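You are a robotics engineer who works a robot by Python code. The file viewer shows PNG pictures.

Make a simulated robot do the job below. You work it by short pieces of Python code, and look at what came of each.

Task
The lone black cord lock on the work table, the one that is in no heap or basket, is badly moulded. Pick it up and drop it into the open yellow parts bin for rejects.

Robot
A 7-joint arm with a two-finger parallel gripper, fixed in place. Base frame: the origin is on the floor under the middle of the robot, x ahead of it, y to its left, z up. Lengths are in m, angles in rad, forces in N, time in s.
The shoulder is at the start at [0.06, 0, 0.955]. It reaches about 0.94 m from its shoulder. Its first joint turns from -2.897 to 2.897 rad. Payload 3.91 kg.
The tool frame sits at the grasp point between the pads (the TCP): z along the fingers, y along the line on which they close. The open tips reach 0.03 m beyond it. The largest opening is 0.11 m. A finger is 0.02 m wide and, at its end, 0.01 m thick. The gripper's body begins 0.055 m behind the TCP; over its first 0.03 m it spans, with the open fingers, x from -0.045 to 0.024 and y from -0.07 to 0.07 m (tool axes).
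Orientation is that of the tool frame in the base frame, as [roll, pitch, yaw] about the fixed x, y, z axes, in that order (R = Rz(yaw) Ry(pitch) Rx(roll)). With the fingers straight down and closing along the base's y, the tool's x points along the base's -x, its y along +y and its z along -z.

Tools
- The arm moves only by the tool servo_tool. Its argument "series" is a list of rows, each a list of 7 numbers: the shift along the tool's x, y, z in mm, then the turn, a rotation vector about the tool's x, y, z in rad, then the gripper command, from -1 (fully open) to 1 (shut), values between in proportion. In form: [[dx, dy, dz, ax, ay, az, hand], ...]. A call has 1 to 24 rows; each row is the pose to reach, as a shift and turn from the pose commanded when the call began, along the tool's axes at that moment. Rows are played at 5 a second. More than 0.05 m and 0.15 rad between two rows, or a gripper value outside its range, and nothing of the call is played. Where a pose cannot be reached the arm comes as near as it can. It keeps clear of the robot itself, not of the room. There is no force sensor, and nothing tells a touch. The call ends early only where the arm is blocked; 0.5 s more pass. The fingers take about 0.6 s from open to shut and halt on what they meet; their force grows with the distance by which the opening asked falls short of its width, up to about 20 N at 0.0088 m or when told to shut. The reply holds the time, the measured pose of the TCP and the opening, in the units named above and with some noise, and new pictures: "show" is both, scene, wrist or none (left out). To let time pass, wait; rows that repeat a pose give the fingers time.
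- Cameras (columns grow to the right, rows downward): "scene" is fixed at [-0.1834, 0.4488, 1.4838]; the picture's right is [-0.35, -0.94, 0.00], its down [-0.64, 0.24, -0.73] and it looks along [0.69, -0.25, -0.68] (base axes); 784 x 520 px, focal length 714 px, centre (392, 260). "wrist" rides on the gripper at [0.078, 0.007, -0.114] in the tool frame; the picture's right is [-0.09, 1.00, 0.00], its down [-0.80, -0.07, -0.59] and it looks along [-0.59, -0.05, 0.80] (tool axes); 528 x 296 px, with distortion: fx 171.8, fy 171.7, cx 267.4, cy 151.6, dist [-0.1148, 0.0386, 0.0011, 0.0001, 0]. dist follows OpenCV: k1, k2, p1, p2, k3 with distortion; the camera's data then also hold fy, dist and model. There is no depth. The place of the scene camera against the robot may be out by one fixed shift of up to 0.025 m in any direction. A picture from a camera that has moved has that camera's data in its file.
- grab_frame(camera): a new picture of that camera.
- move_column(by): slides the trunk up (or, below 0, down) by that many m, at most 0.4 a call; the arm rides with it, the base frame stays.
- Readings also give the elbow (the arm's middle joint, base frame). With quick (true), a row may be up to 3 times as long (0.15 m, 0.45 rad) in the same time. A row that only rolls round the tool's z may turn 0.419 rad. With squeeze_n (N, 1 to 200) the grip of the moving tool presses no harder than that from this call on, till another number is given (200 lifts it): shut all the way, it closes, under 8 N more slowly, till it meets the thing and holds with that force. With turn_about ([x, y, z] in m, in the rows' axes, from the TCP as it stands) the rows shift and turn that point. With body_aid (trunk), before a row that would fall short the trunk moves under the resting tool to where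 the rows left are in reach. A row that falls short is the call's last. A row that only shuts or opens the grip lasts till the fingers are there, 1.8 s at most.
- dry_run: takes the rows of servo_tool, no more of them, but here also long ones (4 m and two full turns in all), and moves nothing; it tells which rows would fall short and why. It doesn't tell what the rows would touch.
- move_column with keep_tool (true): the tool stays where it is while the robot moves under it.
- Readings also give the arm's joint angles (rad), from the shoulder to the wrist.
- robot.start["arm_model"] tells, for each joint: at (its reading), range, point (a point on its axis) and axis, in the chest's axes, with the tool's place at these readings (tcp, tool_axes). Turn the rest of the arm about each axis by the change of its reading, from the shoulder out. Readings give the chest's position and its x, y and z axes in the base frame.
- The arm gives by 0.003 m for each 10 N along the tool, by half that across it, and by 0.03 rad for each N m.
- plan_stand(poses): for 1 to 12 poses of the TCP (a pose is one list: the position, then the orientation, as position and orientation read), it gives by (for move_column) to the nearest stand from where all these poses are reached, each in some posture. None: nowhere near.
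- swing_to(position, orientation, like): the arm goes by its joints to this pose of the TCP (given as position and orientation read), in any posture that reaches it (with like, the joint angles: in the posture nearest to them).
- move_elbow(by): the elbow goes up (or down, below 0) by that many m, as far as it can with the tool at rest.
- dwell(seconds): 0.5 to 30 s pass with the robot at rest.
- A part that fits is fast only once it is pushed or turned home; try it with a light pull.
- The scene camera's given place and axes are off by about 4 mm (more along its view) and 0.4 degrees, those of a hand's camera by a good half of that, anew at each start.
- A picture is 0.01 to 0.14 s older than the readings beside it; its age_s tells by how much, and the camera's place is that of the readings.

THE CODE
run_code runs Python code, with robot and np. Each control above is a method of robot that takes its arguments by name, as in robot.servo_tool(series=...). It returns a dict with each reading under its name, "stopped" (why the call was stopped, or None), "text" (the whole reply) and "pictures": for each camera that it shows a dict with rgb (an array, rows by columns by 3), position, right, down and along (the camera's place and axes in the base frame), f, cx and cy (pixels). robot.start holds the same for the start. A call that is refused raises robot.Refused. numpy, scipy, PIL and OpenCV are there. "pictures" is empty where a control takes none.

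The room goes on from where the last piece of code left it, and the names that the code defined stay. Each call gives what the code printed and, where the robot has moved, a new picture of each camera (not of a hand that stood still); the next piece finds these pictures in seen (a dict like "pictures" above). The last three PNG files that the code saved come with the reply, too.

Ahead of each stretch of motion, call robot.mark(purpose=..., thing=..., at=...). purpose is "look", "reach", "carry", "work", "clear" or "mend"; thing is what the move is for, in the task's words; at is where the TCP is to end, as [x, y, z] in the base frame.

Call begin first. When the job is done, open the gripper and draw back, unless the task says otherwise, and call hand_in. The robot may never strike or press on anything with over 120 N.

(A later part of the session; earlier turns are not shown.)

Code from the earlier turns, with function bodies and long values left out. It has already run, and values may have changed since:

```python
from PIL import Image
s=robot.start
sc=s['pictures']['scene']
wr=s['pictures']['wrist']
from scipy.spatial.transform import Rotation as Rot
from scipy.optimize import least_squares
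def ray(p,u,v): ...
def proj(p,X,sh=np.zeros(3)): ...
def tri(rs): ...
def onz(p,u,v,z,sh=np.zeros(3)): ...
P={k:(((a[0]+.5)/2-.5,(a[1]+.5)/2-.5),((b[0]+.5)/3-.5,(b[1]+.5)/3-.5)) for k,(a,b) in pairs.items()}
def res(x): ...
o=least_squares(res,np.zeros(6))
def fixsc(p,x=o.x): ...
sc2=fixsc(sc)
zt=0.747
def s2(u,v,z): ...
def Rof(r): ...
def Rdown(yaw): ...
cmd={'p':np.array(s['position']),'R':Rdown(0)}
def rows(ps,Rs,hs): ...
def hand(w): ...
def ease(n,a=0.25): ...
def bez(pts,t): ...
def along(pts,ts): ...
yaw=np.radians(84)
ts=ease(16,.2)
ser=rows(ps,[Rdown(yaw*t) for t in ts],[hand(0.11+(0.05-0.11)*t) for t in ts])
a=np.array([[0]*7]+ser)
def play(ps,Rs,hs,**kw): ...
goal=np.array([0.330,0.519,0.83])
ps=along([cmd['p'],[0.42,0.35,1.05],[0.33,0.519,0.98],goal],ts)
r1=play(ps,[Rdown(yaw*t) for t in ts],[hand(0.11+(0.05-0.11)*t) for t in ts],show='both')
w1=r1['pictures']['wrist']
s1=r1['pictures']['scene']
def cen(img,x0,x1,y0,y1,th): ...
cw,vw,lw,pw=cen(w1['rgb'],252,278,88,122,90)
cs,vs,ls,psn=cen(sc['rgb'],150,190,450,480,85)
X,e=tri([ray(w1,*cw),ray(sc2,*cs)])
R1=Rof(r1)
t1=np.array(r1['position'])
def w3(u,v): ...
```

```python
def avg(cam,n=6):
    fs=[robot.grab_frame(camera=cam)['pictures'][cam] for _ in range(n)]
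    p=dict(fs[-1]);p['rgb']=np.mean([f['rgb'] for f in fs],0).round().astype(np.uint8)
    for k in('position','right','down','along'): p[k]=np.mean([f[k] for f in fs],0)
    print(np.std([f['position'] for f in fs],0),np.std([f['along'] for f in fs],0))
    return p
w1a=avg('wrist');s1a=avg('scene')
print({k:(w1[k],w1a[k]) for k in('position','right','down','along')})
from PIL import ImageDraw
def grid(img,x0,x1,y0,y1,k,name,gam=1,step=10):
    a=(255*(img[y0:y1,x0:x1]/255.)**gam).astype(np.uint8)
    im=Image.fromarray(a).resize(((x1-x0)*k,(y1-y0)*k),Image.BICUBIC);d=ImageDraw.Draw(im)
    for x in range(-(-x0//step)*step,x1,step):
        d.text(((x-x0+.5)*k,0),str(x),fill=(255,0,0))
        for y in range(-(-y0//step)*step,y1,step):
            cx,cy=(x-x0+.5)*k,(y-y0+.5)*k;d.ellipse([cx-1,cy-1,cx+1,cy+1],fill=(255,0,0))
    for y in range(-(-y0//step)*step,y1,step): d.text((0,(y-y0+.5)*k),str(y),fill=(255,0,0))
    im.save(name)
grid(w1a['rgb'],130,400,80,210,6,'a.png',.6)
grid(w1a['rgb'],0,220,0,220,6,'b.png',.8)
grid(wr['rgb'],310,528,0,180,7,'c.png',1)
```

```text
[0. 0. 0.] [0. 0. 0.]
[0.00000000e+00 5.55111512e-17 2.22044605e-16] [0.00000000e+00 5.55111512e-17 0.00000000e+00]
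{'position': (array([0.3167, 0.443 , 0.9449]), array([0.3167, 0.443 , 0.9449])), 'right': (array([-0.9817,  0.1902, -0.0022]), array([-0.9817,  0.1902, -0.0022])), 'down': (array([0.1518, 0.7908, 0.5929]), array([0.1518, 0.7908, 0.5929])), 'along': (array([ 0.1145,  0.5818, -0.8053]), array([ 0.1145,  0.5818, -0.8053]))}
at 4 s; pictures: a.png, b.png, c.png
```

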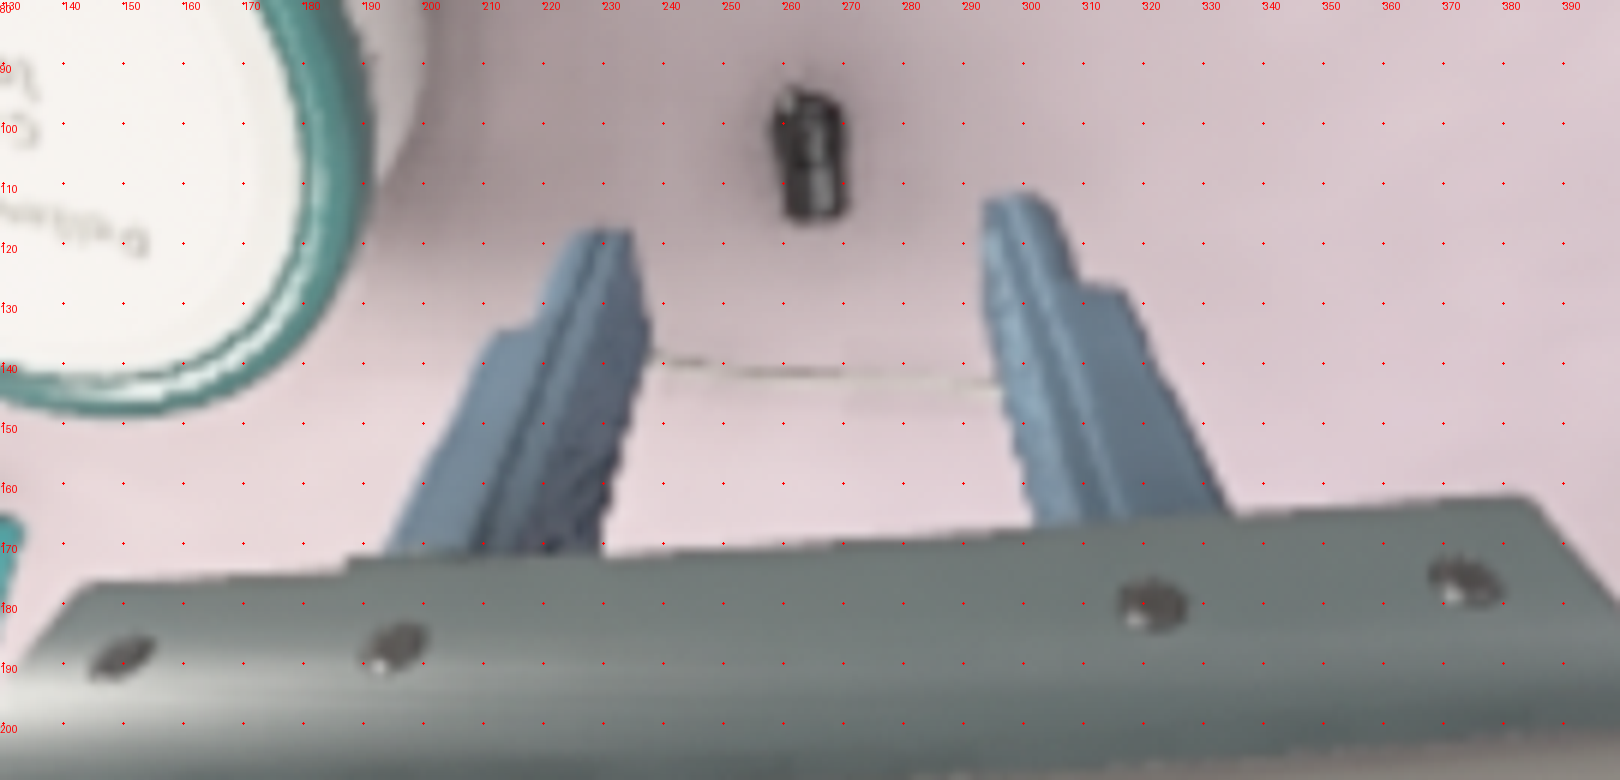

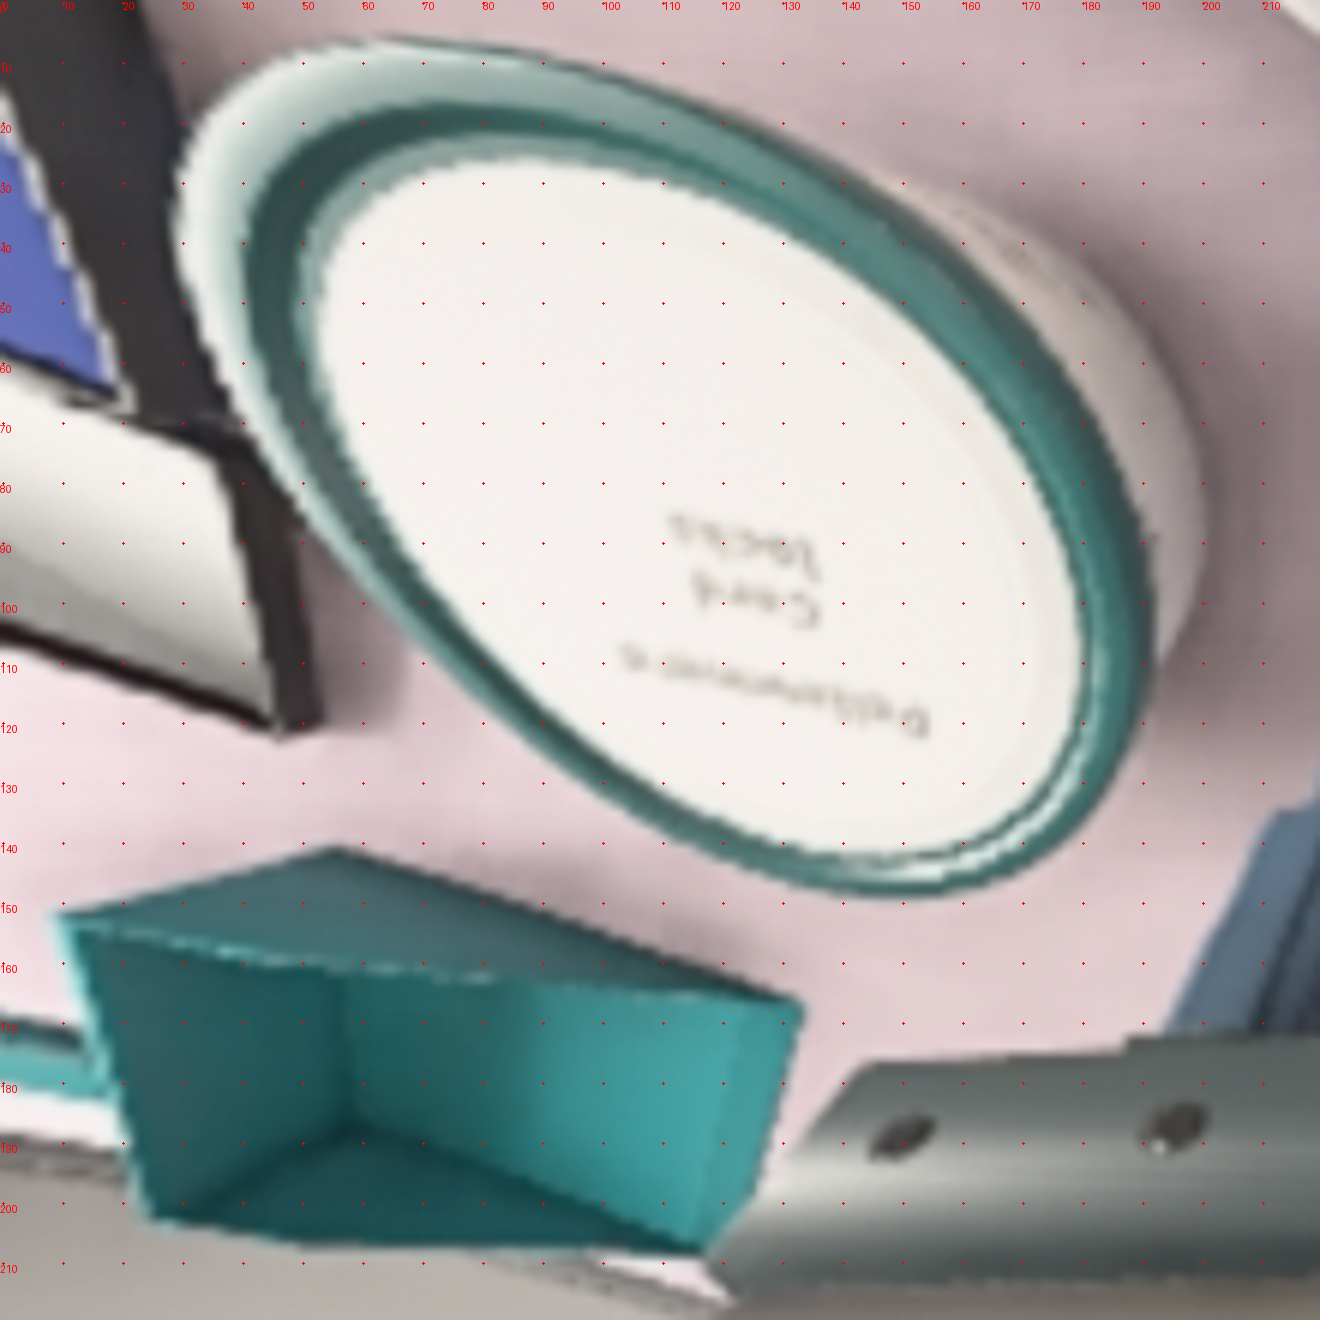

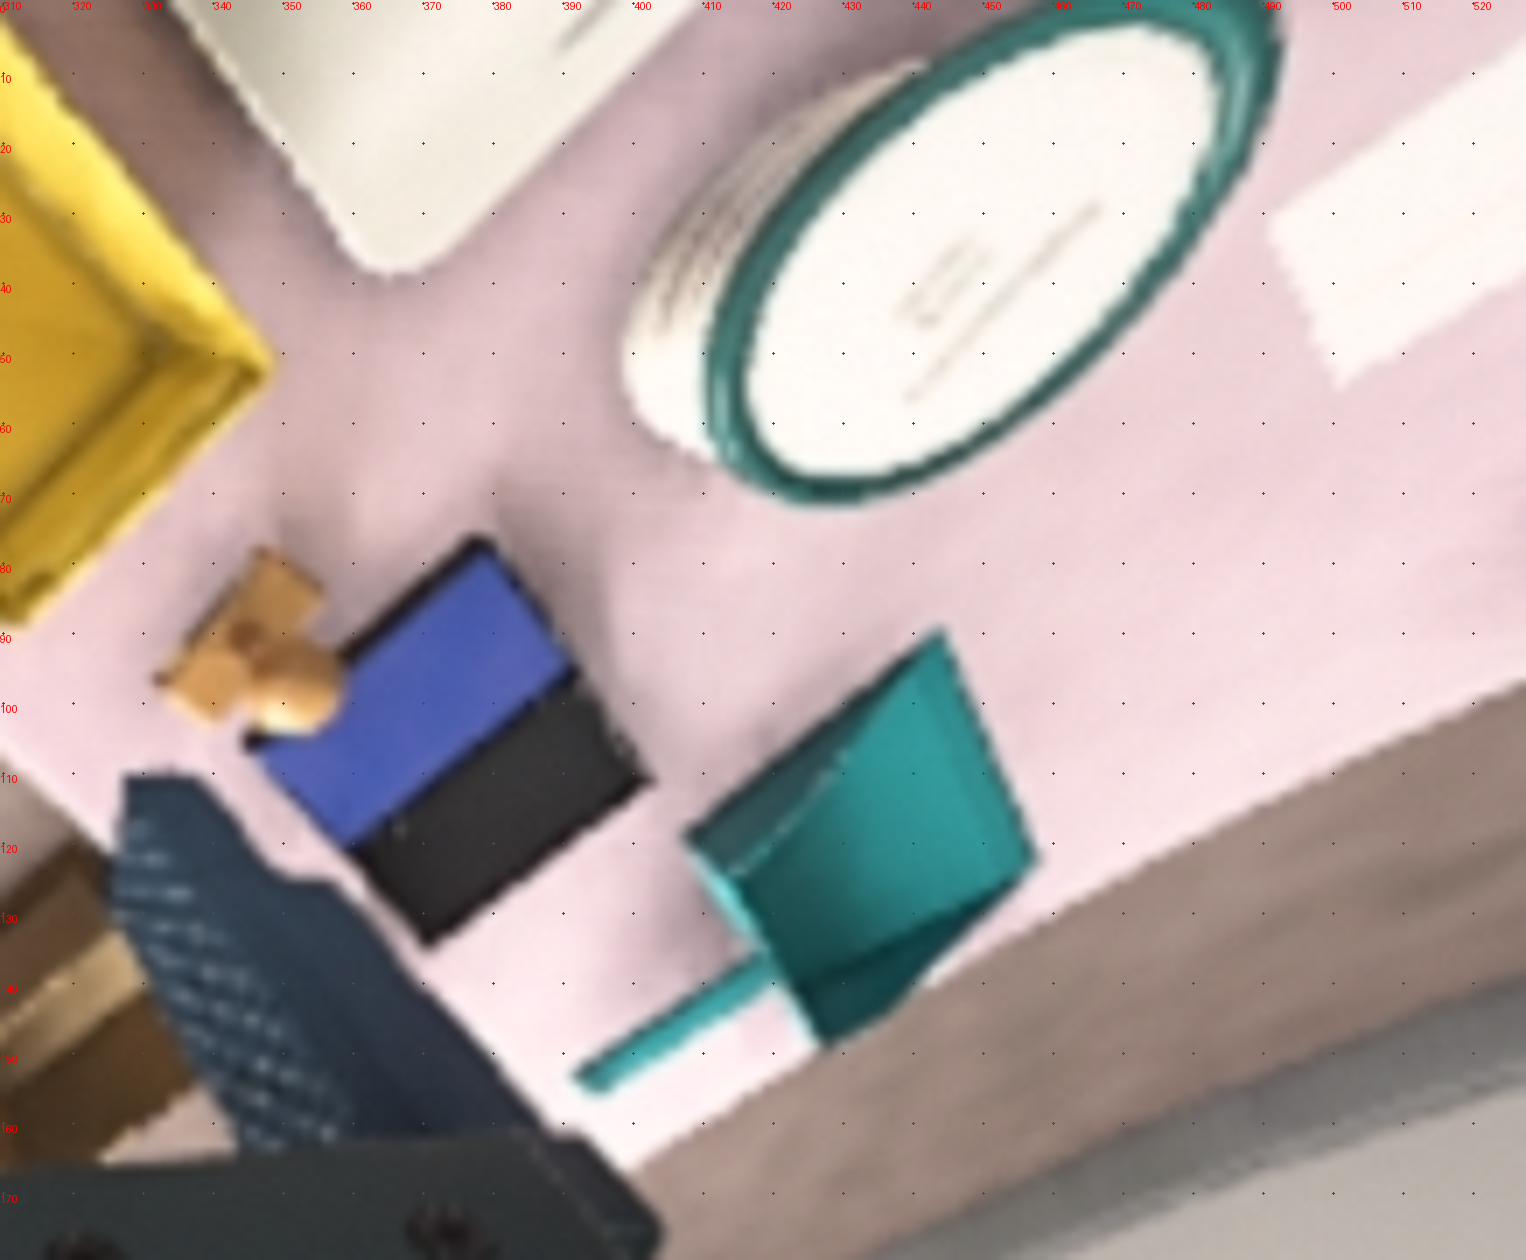

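```python
grid(sc['rgb'],15,265,205,420,6,'a.png',.8)
grid(sc['rgb'],395,550,15,130,9,'b.png',.6)
grid(s1a['rgb'],100,200,400,490,12,'c.png',.6)
```

```text
at 4 s; pictures: a.png, b.png, c.png
```

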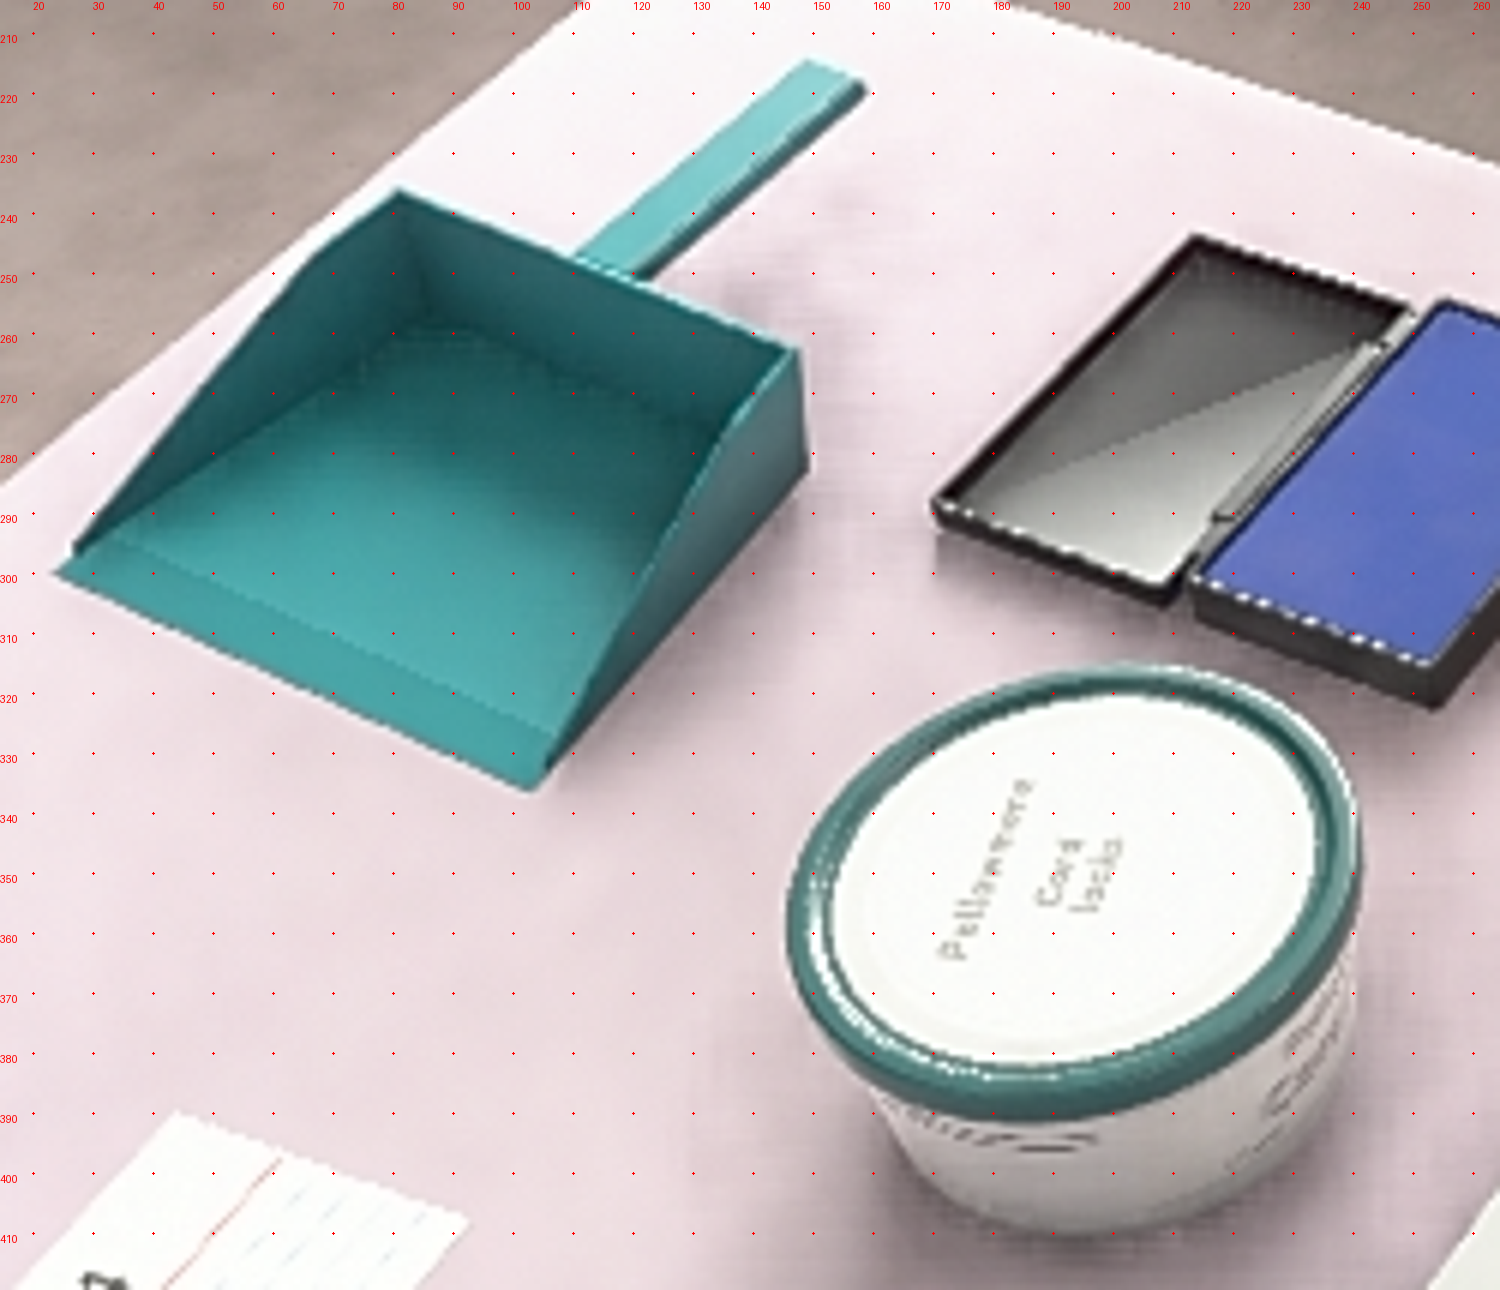

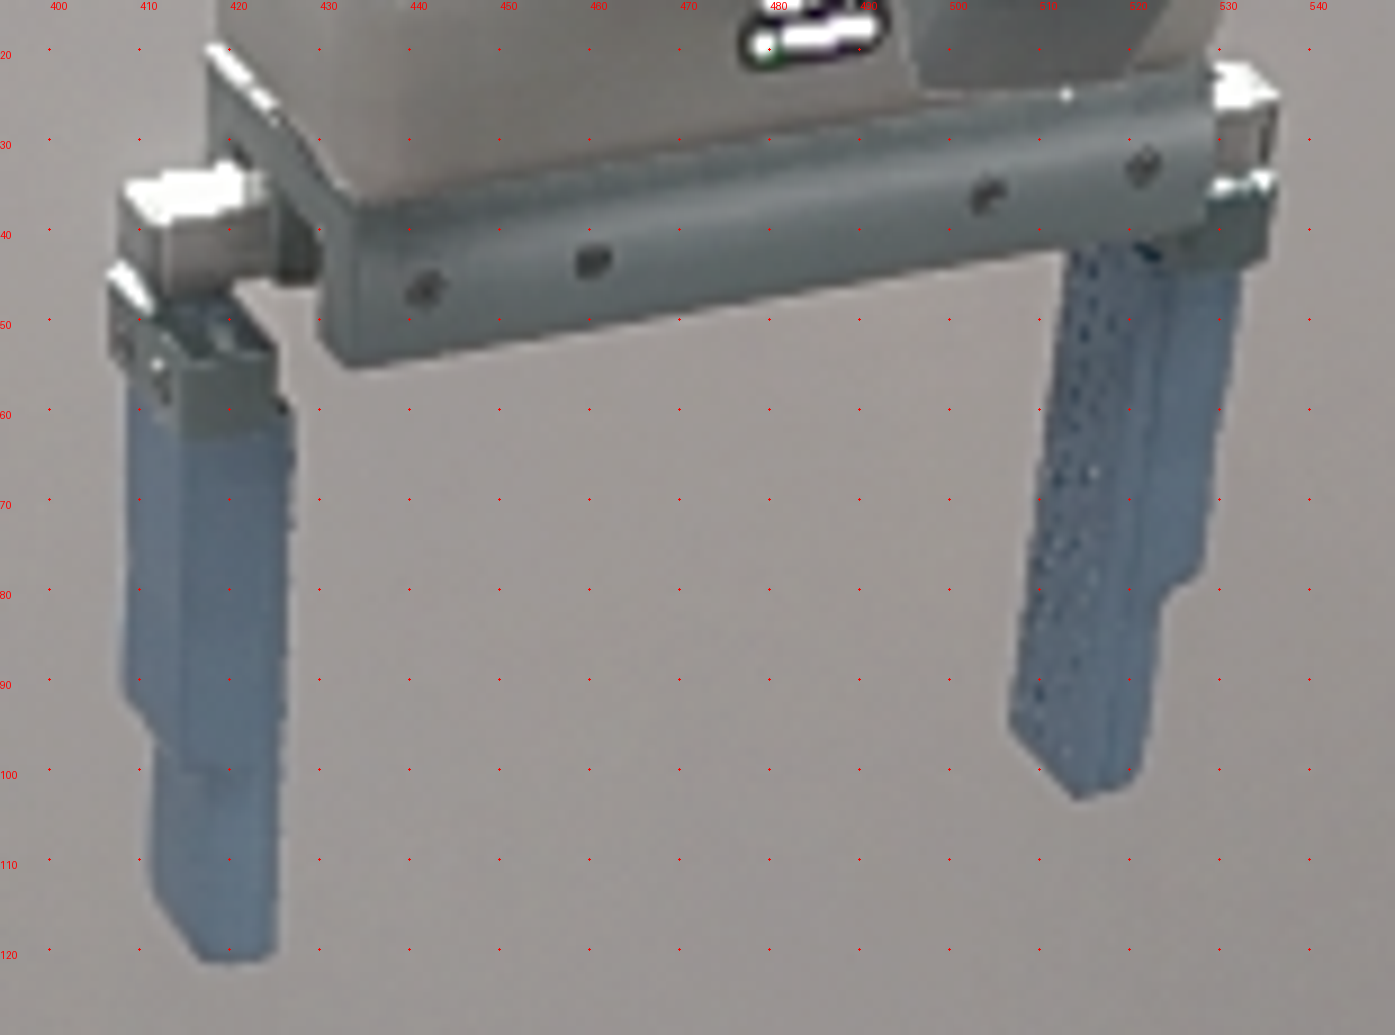

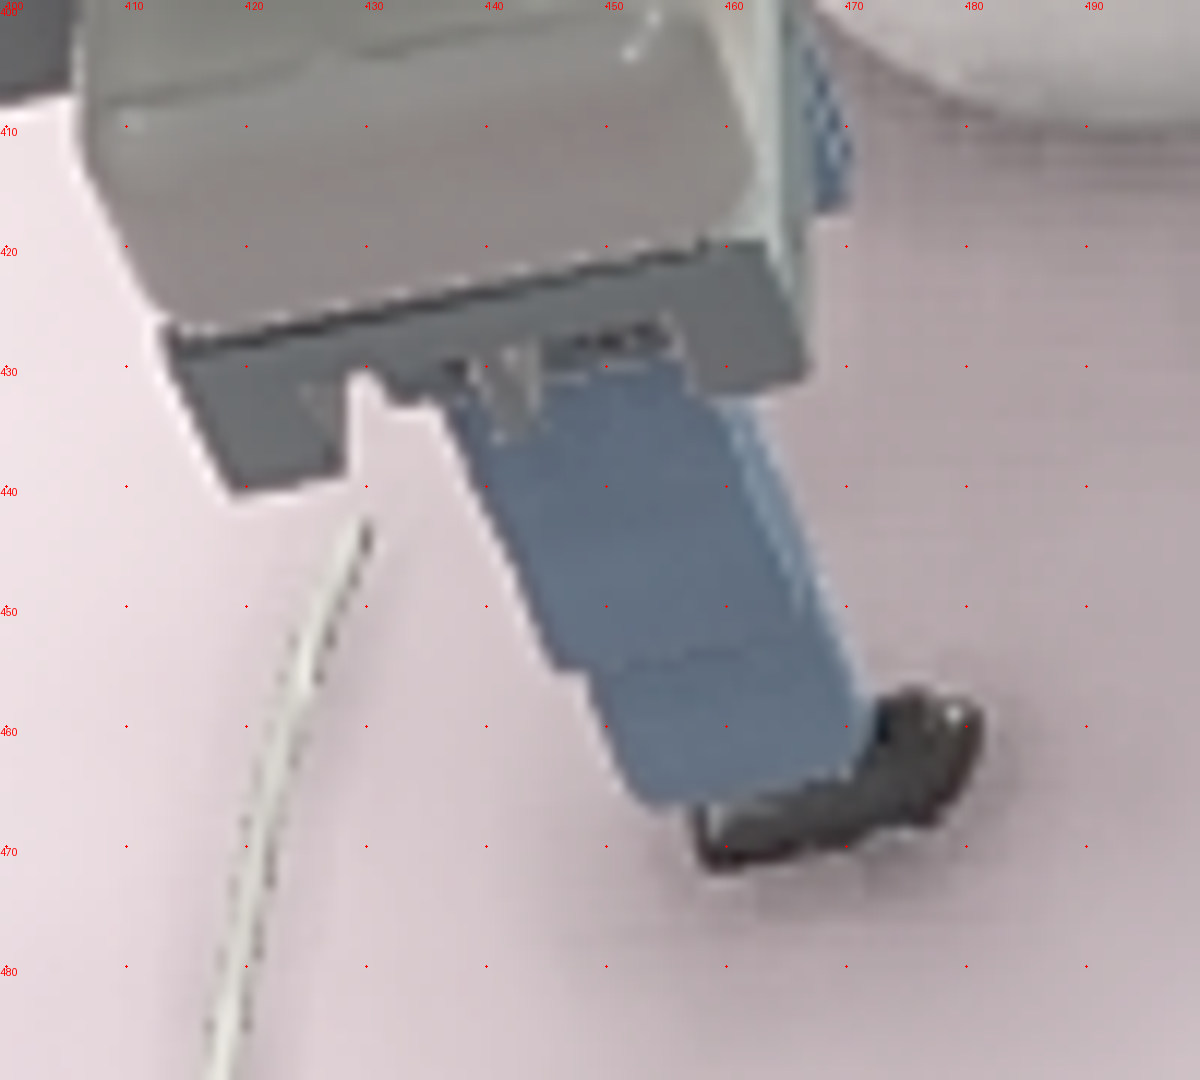

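```python
R0=Rof(s);t0=np.array(s['position'])
W={'lip1':{'s':(103,336.5),'w0':(444.2,89),'w1':(133.7,167.5)},
'lip2':{'s':(23,299.8),'w0':(458,122.3)},
'pantop':{'s':(147.7,262.3),'w1':(8,151.5)},
'panbot':{'s':(149.2,283),'w1':(55.5,140.3),'w0':(407,118.7)},
'panfar':{'s':(80.7,235.7),'w1':(24,203),'w0':(427,149.5)},
'ink1':{'s':(169.5,288),'w1':(45.5,123),'w0':(403,111)},
'ink2':{'s':(213.5,243.3),'w0':(370.7,135.3)},
'card1':{'s':(93,408),'w0':(490.3,31)},'card2':{'s':(44,389.5),'w0':(501,55)},
'P':{'s':(173,363),'w1':(152,119.7),'w0':(466,29.3)},
'e':{'s':(184.7,335.5),'w1':(105,109),'w0':(439.7,56.3)},
'C':{'s':(189,354.5),'w1':(133.5,101.5)},
'lock':{'s':tuple(cs),'w1':tuple(cw)}}
for k in('tabcorner','binFL','binFR','binNL','stamp'): W[k]={'s':P[k][0],'w0':P[k][1]}
names=list(W)
def camfix(p,dp,dr):
    q=dict(p);Rr=Rot.from_rotvec(dr).as_matrix()
    for k in('right','down','along'): q[k]=Rr@p[k]
    q['position']=p['position']+dp;return q
def unpack(x):
    S=camfix(sc,x[0:3],x[3:6])
    return {'s':S,'w0':camfix(wr,R0@x[6:9],R0@x[9:12]),'w1':camfix(w1,R1@x[6:9],R1@x[9:12])}
def res(x,pr=False):
    C=unpack(x);r=[];lab=[]
    def add(l,v): 
        v=np.atleast_1d(v);r.extend(v);lab.append((l,v.round(1)))
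    add('prior',np.r_[x[0:3]/.015,x[3:6]/.005,x[6:9]/.002,x[9:12]/.003])
    sx,sz,y1,y2,rx,ry,rz,hx,zt_,tz=x[12:22]
    add('hx',[(hx-.01)/.001,(tz-.03)/.0007])
    T0=lambda v:t0+R0@np.array(v);T1=lambda v:t1+R1@np.array(v)
    for y,uw,us in((-y2,(149.8,189.2),(521.6,33.0)),(-y1,(195,187.3),(504.2,36.1)),(y1,(321.7,180.2),(460.3,43.5)),(y2,(373.6,176.3),(441.8,46.6))):
        add('scw',(proj(C['w1'],T1([sx,y,sz]))-uw)/.7);add('scs',(proj(C['s'],T0([sx,y,sz]))-us)/.4)
    for y,uw,us in((ry,(384,161.5),(433,55.3)),(-ry,(143,176.5),(528.5,40.5))):
        add('railw',(proj(C['w1'],T1([rx,y,rz]))-uw)/1.5);add('rails',(proj(C['s'],T0([rx,y,rz]))-us)/1)
    add('rail1',(proj(C['s'],T1([rx,ry,rz]))-(166.7,431))/1);add('rail1',(proj(C['s'],T1([-rx,ry,rz]))-(119,441))/1)
    for v,u in(((hx,-.025,tz),(234.7,117.7)),((-hx,-.025,tz),(238,135.5)),((hx,.025,tz),(293.3,112.3))): add('tipw1',(proj(C['w1'],T1(v))-u)/1)
    for v,u in(((hx,.055,tz),(327,110)),((-hx,.055,tz),(325.3,128)),((hx,-.055,tz),(202.5,120.6)),((-hx,-.055,tz),(207.7,137.3))): add('tipw0',(proj(C['w0'],T0(v))-u)/1)
    for v,u in(((hx,.055,tz),(425,120.8)),((hx,.064,tz),(417,121.7)),((-hx,.064,tz),(411.3,113.5)),((-hx,-.055,tz),(506.5,95)),((hx,-.055,tz),(514.3,103.6)),((hx,-.064,tz),(521,101.6))): add('tips0',(proj(C['s'],T0(v))-u)/.8)
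    for v,u in(((hx,.034,tz),(171,464)),((-hx,.034,tz),(152.7,467.3)),((hx,-.025,tz),(170,417))): add('tips1',(proj(C['s'],T1(v))-u)/1)
    Xs=x[22:].reshape(-1,3)
    for n,X in zip(names,Xs):
        for c,u in W[n].items(): add(n+c,(proj(C[c],X)-u)/(0.8 if n not in P or n.startswith(('lip','card')) else 1.5))
        if n in('lip1','lip2','card1','card2','panbot','tabcorner'): add(n+'z',(X[2]-zt_-.0005)/.001)
    if pr:
        for l in lab: print(l[0],l[1],end='; ')
    return np.array(r)
C0={'s':sc2,'w0':wr,'w1':w1}
X0=[tri([ray(C0[c],*u) for c,u in W[n].items()])[0] for n in names]
x0=np.r_[o.x,np.zeros(6),.02,-.06,.03,.055,.02,.065,-.055,.01,.745,.03,np.ravel(X0)]
ob=least_squares(res,x0,x_scale=.001,loss='soft_l1');res(ob.x,True);print()
print(ob.x[:22].round(4))
cov=np.linalg.inv(ob.jac.T@ob.jac);sd=np.sqrt(np.diag(cov));print(sd[:22].round(4))
for n,X,e in zip(names,ob.x[22:].reshape(-1,3),sd[22:].reshape(-1,3)): print(n,X.round(4),e.round(4))
C=unpack(ob.x)
```

```text
prior [ 0.8 -1.1 -0.2 -0.1  0.1  0.6 -2.6  1.4  2.6 -0.1 -0.2 -0.1]; hx [-0.6 -0.4]; scw [0.2 0.2]; scs [0.2 0.1]; scw [0.3 0.3]; scs [-0.1 -0.2]; scw [ 0.2 -0.2]; scs [-0.  0.]; scw [ 0.2 -0.3]; scs [0.3 0.1]; railw [-0.2 -0.1]; rails [0.4 0.2]; railw [0.  0.2]; rails [-0.5 -1.4]; rail1 [-0.   0.6]; rail1 [-0.6  0.4]; tipw1 [ 1.3 -0.4]; tipw1 [ 1.7 -0.1]; tipw1 [-0.9  0.4]; tipw0 [-1.7 -0.3]; tipw0 [-2.1  0.7]; tipw0 [-1.3 -0.8]; tipw0 [-0.7  0.2]; tips0 [ 0.8 -0.4]; tips0 [1.5 0.3]; tips0 [1. 0.]; tips0 [-0.8  0.4]; tips0 [-1.4 -0.6]; tips0 [-1.2  0.2]; tips1 [-0. -1.]; tips1 [ 0.2 -0.5]; tips1 [-0.3  0.8]; lip1s [-0.2 -0.2]; lip1w0 [-0.1  0.1]; lip1w1 [ 0.4 -0.4]; lip1z [0.2]; lip2s [0.2 0.2]; lip2w0 [0.4 0.9]; lip2z [-0.1]; pantops [-0.  0.]; pantopw1 [-0. -0.]; panbots [-0.1  0.1]; panbotw1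 [ 0. -0.]; panbotw0 [-0.3  0.1]; panbotz [0.2]; panfars [0.3 0.1]; panfarw1 [0.1 0.2]; panfarw0 [0.2 0.7]; ink1s [ 0.  -0.1]; ink1w1 [ 0.1 -0.3]; ink1w0 [0.4 0.3]; ink2s [0.1 0.1]; ink2w0 [0.2 0.3]; card1s [ 0.1 -0.3]; card1w0 [ 0.1 -0.2]; card1z [-0.3]; card2s [-0.2 -0.1]; card2w0 [-0.2 -0.3]; card2z [0.1]; Ps [0.1 0.1]; Pw1 [-0.1  0.2]; Pw0 [-0.1 -0.1]; es [0.  0.4]; ew1 [-0.2  0.1]; ew0 [-0.  0.]; Cs [0. 0.]; Cw1 [-0.  0.]; locks [0.1 0. ]; lockw1 [-0.   0.1]; tabcorners [-0.4 -0.3]; tabcornerw0 [-0.5 -0.5]; tabcornerz [-0.1]; binFLs [0.1 0.1]; binFLw0 [0.2 0.1]; binFRs [-0.7 -0. ]; binFRw0 [-1.1 -0.2]; binNLs [-0.1 -0.1]; binNLw0 [-0.1 -0.1]; stamps [-0.1 -0.1]; stampw0 [-0.2 -0.2]; 
[ 1.190e-02 -1.620e-02 -3.300e-03 -7.000e-04  6.000e-04  3.200e-03
 -5.300e-03  2.700e-03  5.100e-03 -2.000e-04 -7.000e-04 -3.000e-04
  2.300e-02 -6.400e-02  2.520e-02  4.590e-02  2.260e-02  5.480e-02
 -5.550e-02  9.400e-03  7.395e-01  2.980e-02]
[0.002  0.0026 0.0022 0.0022 0.0031 0.0024 0.0006 0.0002 0.001  0.0011
 0.0026 0.002  0.0006 0.001  0.0002 0.0003 0.0006 0.0006 0.0011 0.0003
 0.0017 0.0008]
lip1 [0.5661 0.5824 0.7402] [0.002  0.0013 0.0018]
lip2 [0.6768 0.6853 0.7399] [0.0027 0.0018 0.0019]
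pantop [0.6546 0.5054 0.7758] [0.0051 0.0011 0.0031]
panbot [0.65   0.5119 0.7402] [0.0025 0.0012 0.0018]
panfar [0.7462 0.5928 0.7775] [0.0033 0.0015 0.0019]
ink1 [0.6203 0.4845 0.7488] [0.0029 0.001  0.0023]
ink2 [0.697  0.4082 0.7473] [0.0039 0.0015 0.0036]
card1 [0.449  0.6015 0.7397] [0.0015 0.0012 0.0017]
card2 [0.4993 0.6587 0.7401] [0.0017 0.0014 0.0017]
P [0.4338 0.4933 0.7992] [0.0012 0.0008 0.0017]
e [0.4745 0.474  0.7977] [0.0015 0.0008 0.0017]
C [0.4393 0.4732 0.8007] [0.0091 0.0015 0.0102]
lock [0.3327 0.5225 0.7438] [0.0011 0.0009 0.0024]
tabcorner [0.4034 0.0263 0.7399] [0.0025 0.0023 0.0019]
binFL [0.5226 0.1988 0.8147] [0.0039 0.0019 0.0048]
binFR [0.4088 0.085  0.8172] [0.0026 0.0028 0.0042]
binNL [0.4526 0.2682 0.8142] [0.0026 0.0017 0.0037]
stamp [0.5516 0.2969 0.8011] [0.0041 0.0019 0.0046]
at 4 s; pictures: none, as the robot has not moved
```

```python
def res2(xx,pr=False,wp=.002):
    g=xx[-1];x=xx[:-1]
    C=unpack(x);r=[];lab=[]
    def add(l,v): 
        v=np.atleast_1d(v);r.extend(v);lab.append((l,v.round(1)))
    add('prior',np.r_[x[0:3]/.015,x[3:6]/.005,x[6:9]/wp,x[9:12]/.003,g/.002])
    sx,sz,y1,y2,rx,ry,rz,hx,zt_,tz=x[12:22]
    add('hx',[(hx-.01)/.001,(tz-.03)/.0007])
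    T0=lambda v:t0+R0@np.array(v);T1=lambda v:t1+R1@np.array(v)
    G=lambda v:(v[0],v[1]+np.sign(v[1])*g,v[2])
    for y,uw,us in((-y2,(149.8,189.2),(521.6,33.0)),(-y1,(195,187.3),(504.2,36.1)),(y1,(321.7,180.2),(460.3,43.5)),(y2,(373.6,176.3),(441.8,46.6))):
        add('scw',(proj(C['w1'],T1([sx,y,sz]))-uw)/.7);add('scs',(proj(C['s'],T0([sx,y,sz]))-us)/.4)
    for y,uw,us in((ry,(384,161.5),(433,55.3)),(-ry,(143,176.5),(528.5,40.5))):
        add('railw',(proj(C['w1'],T1([rx,y,rz]))-uw)/1.5);add('rails',(proj(C['s'],T0([rx,y,rz]))-us)/1)
    add('rail1',(proj(C['s'],T1([rx,ry,rz]))-(166.7,431))/1);add('rail1',(proj(C['s'],T1([-rx,ry,rz]))-(119,441))/1)
    for v,u in(((hx,-.025,tz),(234.7,117.7)),((-hx,-.025,tz),(238,135.5)),((hx,.025,tz),(293.3,112.3))): add('tipw1',(proj(C['w1'],T1(G(v)))-u)/1)
    for v,u in(((hx,.055,tz),(327,110)),((-hx,.055,tz),(325.3,128)),((hx,-.055,tz),(202.5,120.6)),((-hx,-.055,tz),(207.7,137.3))): add('tipw0',(proj(C['w0'],T0(G(v)))-u)/1)
    for v,u in(((hx,.055,tz),(425,120.8)),((hx,.064,tz),(417,121.7)),((-hx,.064,tz),(411.3,113.5)),((-hx,-.055,tz),(506.5,95)),((hx,-.055,tz),(514.3,103.6)),((hx,-.064,tz),(521,101.6))): add('tips0',(proj(C['s'],T0(G(v)))-u)/.8)
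    for v,u in(((hx,.034,tz),(171,464)),((-hx,.034,tz),(152.7,467.3)),((hx,-.025,tz),(170,417))): add('tips1',(proj(C['s'],T1(G(v)))-u)/1)
    Xs=x[22:].reshape(-1,3)
    for n,X in zip(names,Xs):
        for c,u in W[n].items(): add(n+c,(proj(C[c],X)-u)/(0.8 if n not in P or n.startswith(('lip','card')) else 1.5))
        if n in('lip1','lip2','card1','card2','panbot','tabcorner'): add(n+'z',(X[2]-zt_-.0005)/.001)
    if pr:
        for l in lab[:32]: print(l[0],l[1],end='; ')
    return np.array(r)
for wp in(.0015,.003):
    o2=least_squares(res2,np.r_[ob.x,0],x_scale=.001,kwargs={'wp':wp});res2(o2.x,True,wp);print()
    print(o2.cost,o2.x[:22].round(4),o2.x[-1]);print('lock',o2.x[22:-1].reshape(-1,3)[names.index('lock')].round(4),'table',o2.x[20].round(4))
    C=unpack(o2.x[:-1])
    for p,pts in((C['w1'],pw),(C['s'],psn)):
        Q=np.array([onz(p,u,v,o2.x[20]+.006)[:2] for u,v in pts]);e_,v_=np.linalg.eigh(np.cov(Q.T));print(Q.mean(0),np.degrees(np.arctan2(v_[1,1],v_[0,1]))%180,np.ptp(Q@v_,axis=0))
    # cord: height where the two views of it agree
    for z in(.735,.74,.745):
        print(z,[onz(C['w1'],u,v,z)[:2].round(4) for u,v in((243,139.8),(260,141.5),(290,142.8))],[onz(C['s'],u,v,z)[:2].round(4) for u,v in((129.5,444),(124.7,455),(121.3,470),(118.3,487),(112,515))])
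```

```text
prior [ 0.7 -0.9 -0.3 -0.6 -0.4  0.3 -3.   1.8  2.5  0.  -0.6 -0.2  0.6]; hx [-0.6 -1.2]; scw [0.5 0.1]; scs [0.6 0. ]; scw [0.5 0.1]; scs [ 0.3 -0.3]; scw [ 0.3 -0.2]; scs [-0.  -0.2]; scw [ 0.1 -0.3]; scs [ 0.1 -0.1]; railw [-0.2 -0.1]; rails [-0.   0.4]; railw [0.3 0.2]; rails [-0.3 -1.2]; rail1 [0.4 0.4]; rail1 [-0.5  0.4]; tipw1 [ 0.3 -0.1]; tipw1 [0.8 0. ]; tipw1 [0.3 0.6]; tipw0 [-0.8 -0.2]; tipw0 [-1.2  0.7]; tipw0 [-2.  -0.6]; tipw0 [-1.3  0.3]; tips0 [-0.5  0.1]; tips0 [0.2 0.8]; tips0 [-0.2  0.6]; tips0 [-0.2  0.7]; tips0 [-0.8 -0.3]; tips0 [-0.5  0.5]; tips1 [ 0.1 -0.2]; tips1 [0.2 0.4]; tips1 [-0.3 -0. ]; 
23.755889357989794 [ 1.000e-02 -1.370e-02 -4.000e-03 -3.000e-03 -2.000e-03  1.600e-03
 -4.500e-03  2.700e-03  3.700e-03  1.000e-04 -1.900e-03 -6.000e-04
  2.340e-02 -6.520e-02  2.540e-02  4.610e-02  2.270e-02  5.530e-02
 -5.630e-02  9.400e-03  7.413e-01  2.920e-02] 0.0011505716787856561
lock [0.3328 0.5224 0.7443] table 0.7413
[0.33250211 0.52124169] 84.26820133349601 [0.01669745 0.02895067]
[0.33094173 0.52209601] 81.02814668087007 [0.01945991 0.0271613 ]
0.735 [array([0.374 , 0.5702]), array([0.3508, 0.5776]), array([0.3088, 0.5879])] [array([0.3842, 0.5643]), array([0.3707, 0.571 ]), array([0.3515, 0.5765]), array([0.3303, 0.5815]), array([0.2975, 0.5908])]
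0.74 [array([0.3725, 0.5672]), array([0.3499, 0.5745]), array([0.309 , 0.5845])] [array([0.3805, 0.5635]), array([0.367 , 0.5701]), array([0.348 , 0.5755]), array([0.3269, 0.5805]), array([0.2943, 0.5897])]
0.745 [array([0.3711, 0.5643]), array([0.349 , 0.5713]), array([0.3091, 0.5811])] [array([0.3767, 0.5626]), array([0.3634, 0.5692]), array([0.3445, 0.5746]), array([0.3235, 0.5795]), array([0.2912, 0.5887])]
prior [ 0.7 -0.9 -0.3 -0.5 -0.3  0.4 -1.6  0.9  1.6  0.  -0.3  0.   0.5]; hx [-0.6 -0.4]; scw [0.4 0.2]; scs [0.4 0.1]; scw [0.4 0.2]; scs [ 0.1 -0.2]; scw [ 0.3 -0.2]; scs [-0.  -0.1]; scw [ 0.2 -0.3]; scs [ 0.2 -0.1]; railw [-0.2 -0.2]; rails [0.2 0.3]; railw [0.2 0.2]; rails [-0.4 -1.2]; rail1 [0.2 0.5]; rail1 [-0.3  0.3]; tipw1 [ 0.3 -0.2]; tipw1 [ 0.8 -0. ]; tipw1 [0.3 0.5]; tipw0 [-0.7 -0.3]; tipw0 [-1.1  0.6]; tipw0 [-2.1 -0.6]; tipw0 [-1.4  0.3]; tips0 [-0.3 -0.1]; tips0 [0.4 0.6]; tips0 [-0.   0.4]; tips0 [-0.1  0.6]; tips0 [-0.7 -0.5]; tips0 [-0.4  0.3]; tips1 [ 0.  -0.3]; tips1 [0.3 0.2]; tips1 [-0.3 -0. ]; 
15.959109299659323 [ 1.05e-02 -1.41e-02 -4.40e-03 -2.60e-03 -1.30e-03  1.80e-03 -4.90e-03
  2.80e-03  4.70e-03  1.00e-04 -1.00e-03  0.00e+00  2.31e-02 -6.43e-02
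  2.53e-02  4.60e-02  2.26e-02  5.51e-02 -5.56e-02  9.40e-03  7.40e-01
  2.97e-02] 0.0010558529043000638
lock [0.3328 0.5224 0.7437] table 0.74
[0.33258061 0.52162783] 84.23566468745804 [0.01672149 0.02898101]
[0.33137852 0.52219427] 81.03733184862729 [0.01946738 0.0271859 ]
0.735 [array([0.3737, 0.5698]), array([0.3507, 0.5772]), array([0.3089, 0.5875])] [array([0.3837, 0.5643]), array([0.3701, 0.5709]), array([0.351 , 0.5764]), array([0.3298, 0.5814]), array([0.2971, 0.5906])]
0.74 [array([0.3723, 0.5668]), array([0.3498, 0.5741]), array([0.3091, 0.5841])] [array([0.3799, 0.5634]), array([0.3665, 0.57  ]), array([0.3475, 0.5754]), array([0.3264, 0.5804]), array([0.2939, 0.5896])]
0.745 [array([0.3708, 0.5639]), array([0.3489, 0.5709]), array([0.3092, 0.5807])] [array([0.3762, 0.5625]), array([0.3629, 0.5691]), array([0.344 , 0.5745]), array([0.323 , 0.5794]), array([0.2908, 0.5886])]
at 4 s; pictures: none, as the robot has not moved
```

```python
g=np.array([0.3322,0.5222,0.7722])
robot.mark(purpose='reach',thing='lone black cord lock',at=g.tolist())
ts=ease(5,.4);p0=cmd['p'].copy()
ps=along([p0,[g[0],g[1],0.81],g],ts)
r2=play(ps,[Rdown(yaw)]*5,[hand(0.05+(0.036-0.05)*t) for t in ts],show='both')
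w2=r2['pictures']['wrist'];s2_=r2['pictures']['scene']
grid(w2['rgb'],210,320,90,180,11,'a.png',.7)
grid(s2_['rgb'],125,215,430,510,12,'b.png',.7)
```

```text
time: 5.5
position: [0.333, 0.5209, 0.7723]
orientation: [-3.139, -0.004, -1.675]
opening: 0.0362
joint angles: [-0.817, 0.873, 0.431, 1.482, -0.429, 0.885, -0.082]
elbow: [0.2623, 0.2379, 1.1721]
joints allow a turn about the tool's z of: [4.014, -3.316]
trunk travel left (down, up): [-0.4, 0.21]
chest position: [0.0003, 0.0016, 0.9542]
chest axes: [[1.0, 0.0, 0.0], [0.0, 1.0, -0.0003], [0.0, 0.0003, 1.0]]
at 6 s; pictures: scene, wrist, a.png, b.png
```

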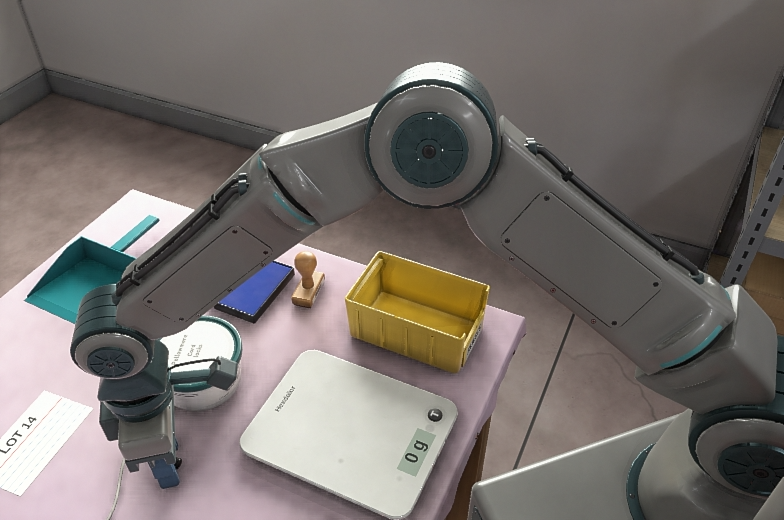

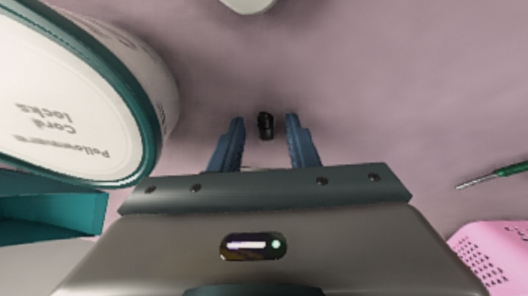

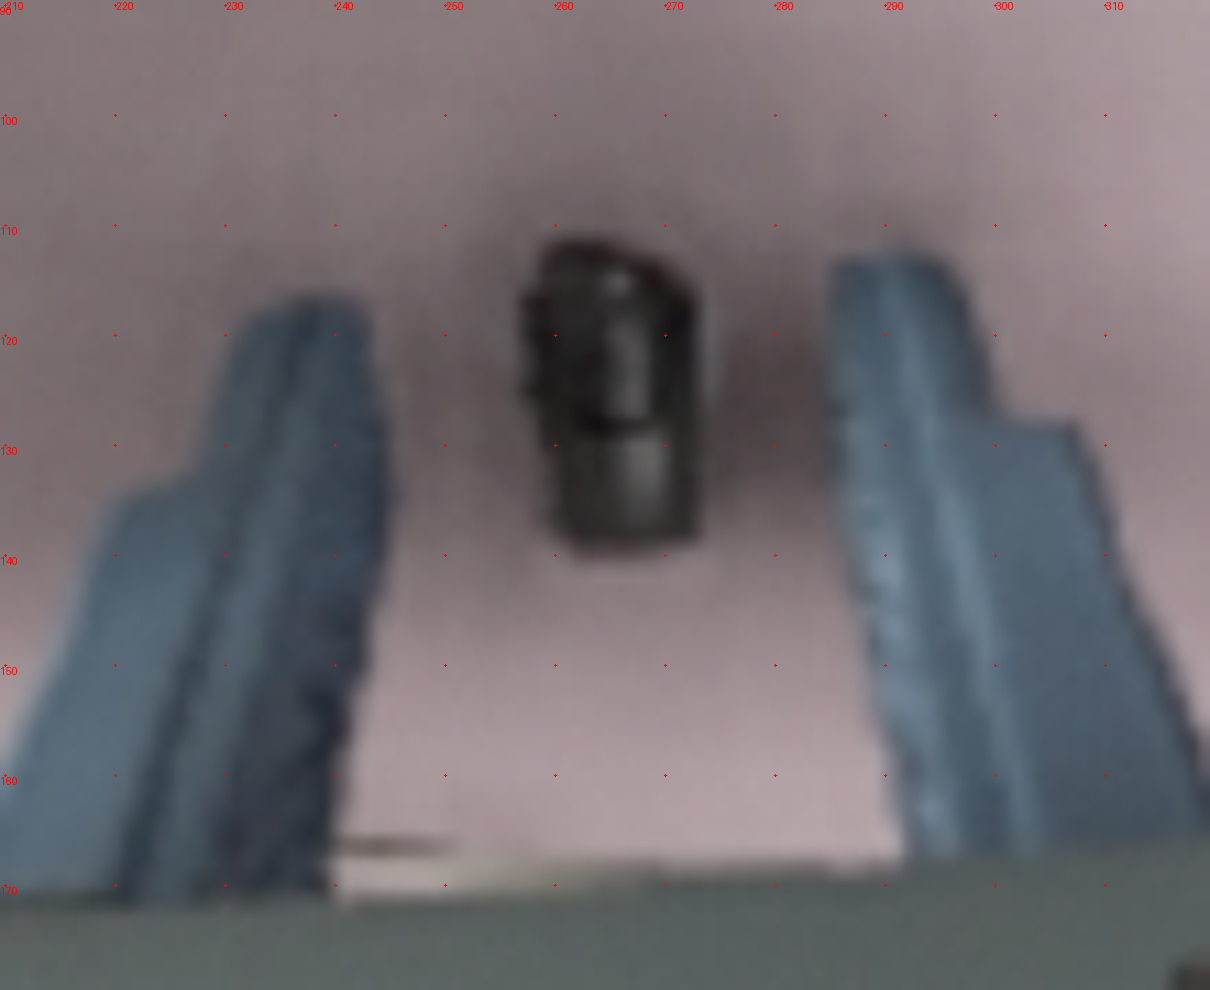

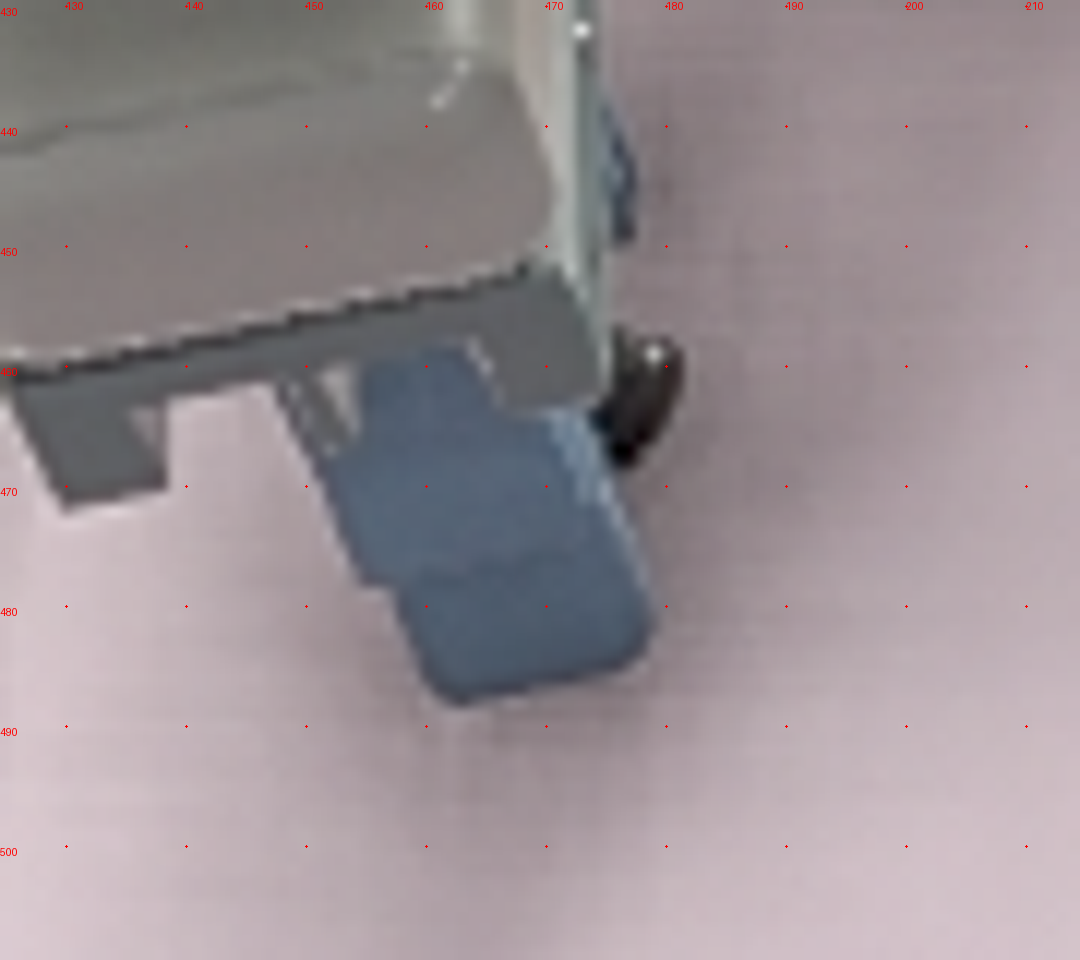

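```python
R2=Rof(r2);t2=np.array(r2['position']);xx=o2.x
w2c=camfix(w2,R2@xx[6:9],R2@xx[9:12])
c2,v2,l2,p2=cen(w2['rgb'],253,276,106,143,65);print(c2,l2,lw)
X,e=tri([ray(w2c,*c2),ray(C['w1'],*cw)]);print(X,e,R2.T@(X-t2))
X,e=tri([ray(w2c,*c2),ray(C['s'],*cs)]);print(X,e,R2.T@(X-t2))
for v,u in(((.0094,.028,.0297),(179,484)),((-.0094,.028,.0297),(161.5,488.5)),((.0094,-.019,.0297),(177.3,449.5))): print(proj(C['s'],t2+R2@np.array(v)),u)
print('cord',tri([ray(w2c,250,168),ray(C['w1'],253,141)]))
```

```text
[264.22116904 124.95734597] [21.92809749 28.14605931] [13.09644399 21.69846592]
[0.33339399 0.52474814 0.73734162] [np.float64(2.6426204621344124e-05), np.float64(2.6426204621346374e-05)] [-4.00804954e-03  9.90085467e-05  3.49424860e-02]
[0.33295263 0.52220335 0.74319636] [np.float64(0.0004265010098126957), np.float64(0.0004265010098126961)] [-0.00140776  0.00025812  0.02909767]
[179.73677948 484.31012356] (179, 484)
[162.69534777 488.03642585] (161.5, 488.5)
[178.38797012 449.07491534] (177.3, 449.5)
cord (array([0.35843744, 0.5699853 , 0.74241151]), [np.float64(0.00019250853803521792), np.float64(0.00019250853803526847)])
at 6 s; pictures: none, as the robot has not moved
```

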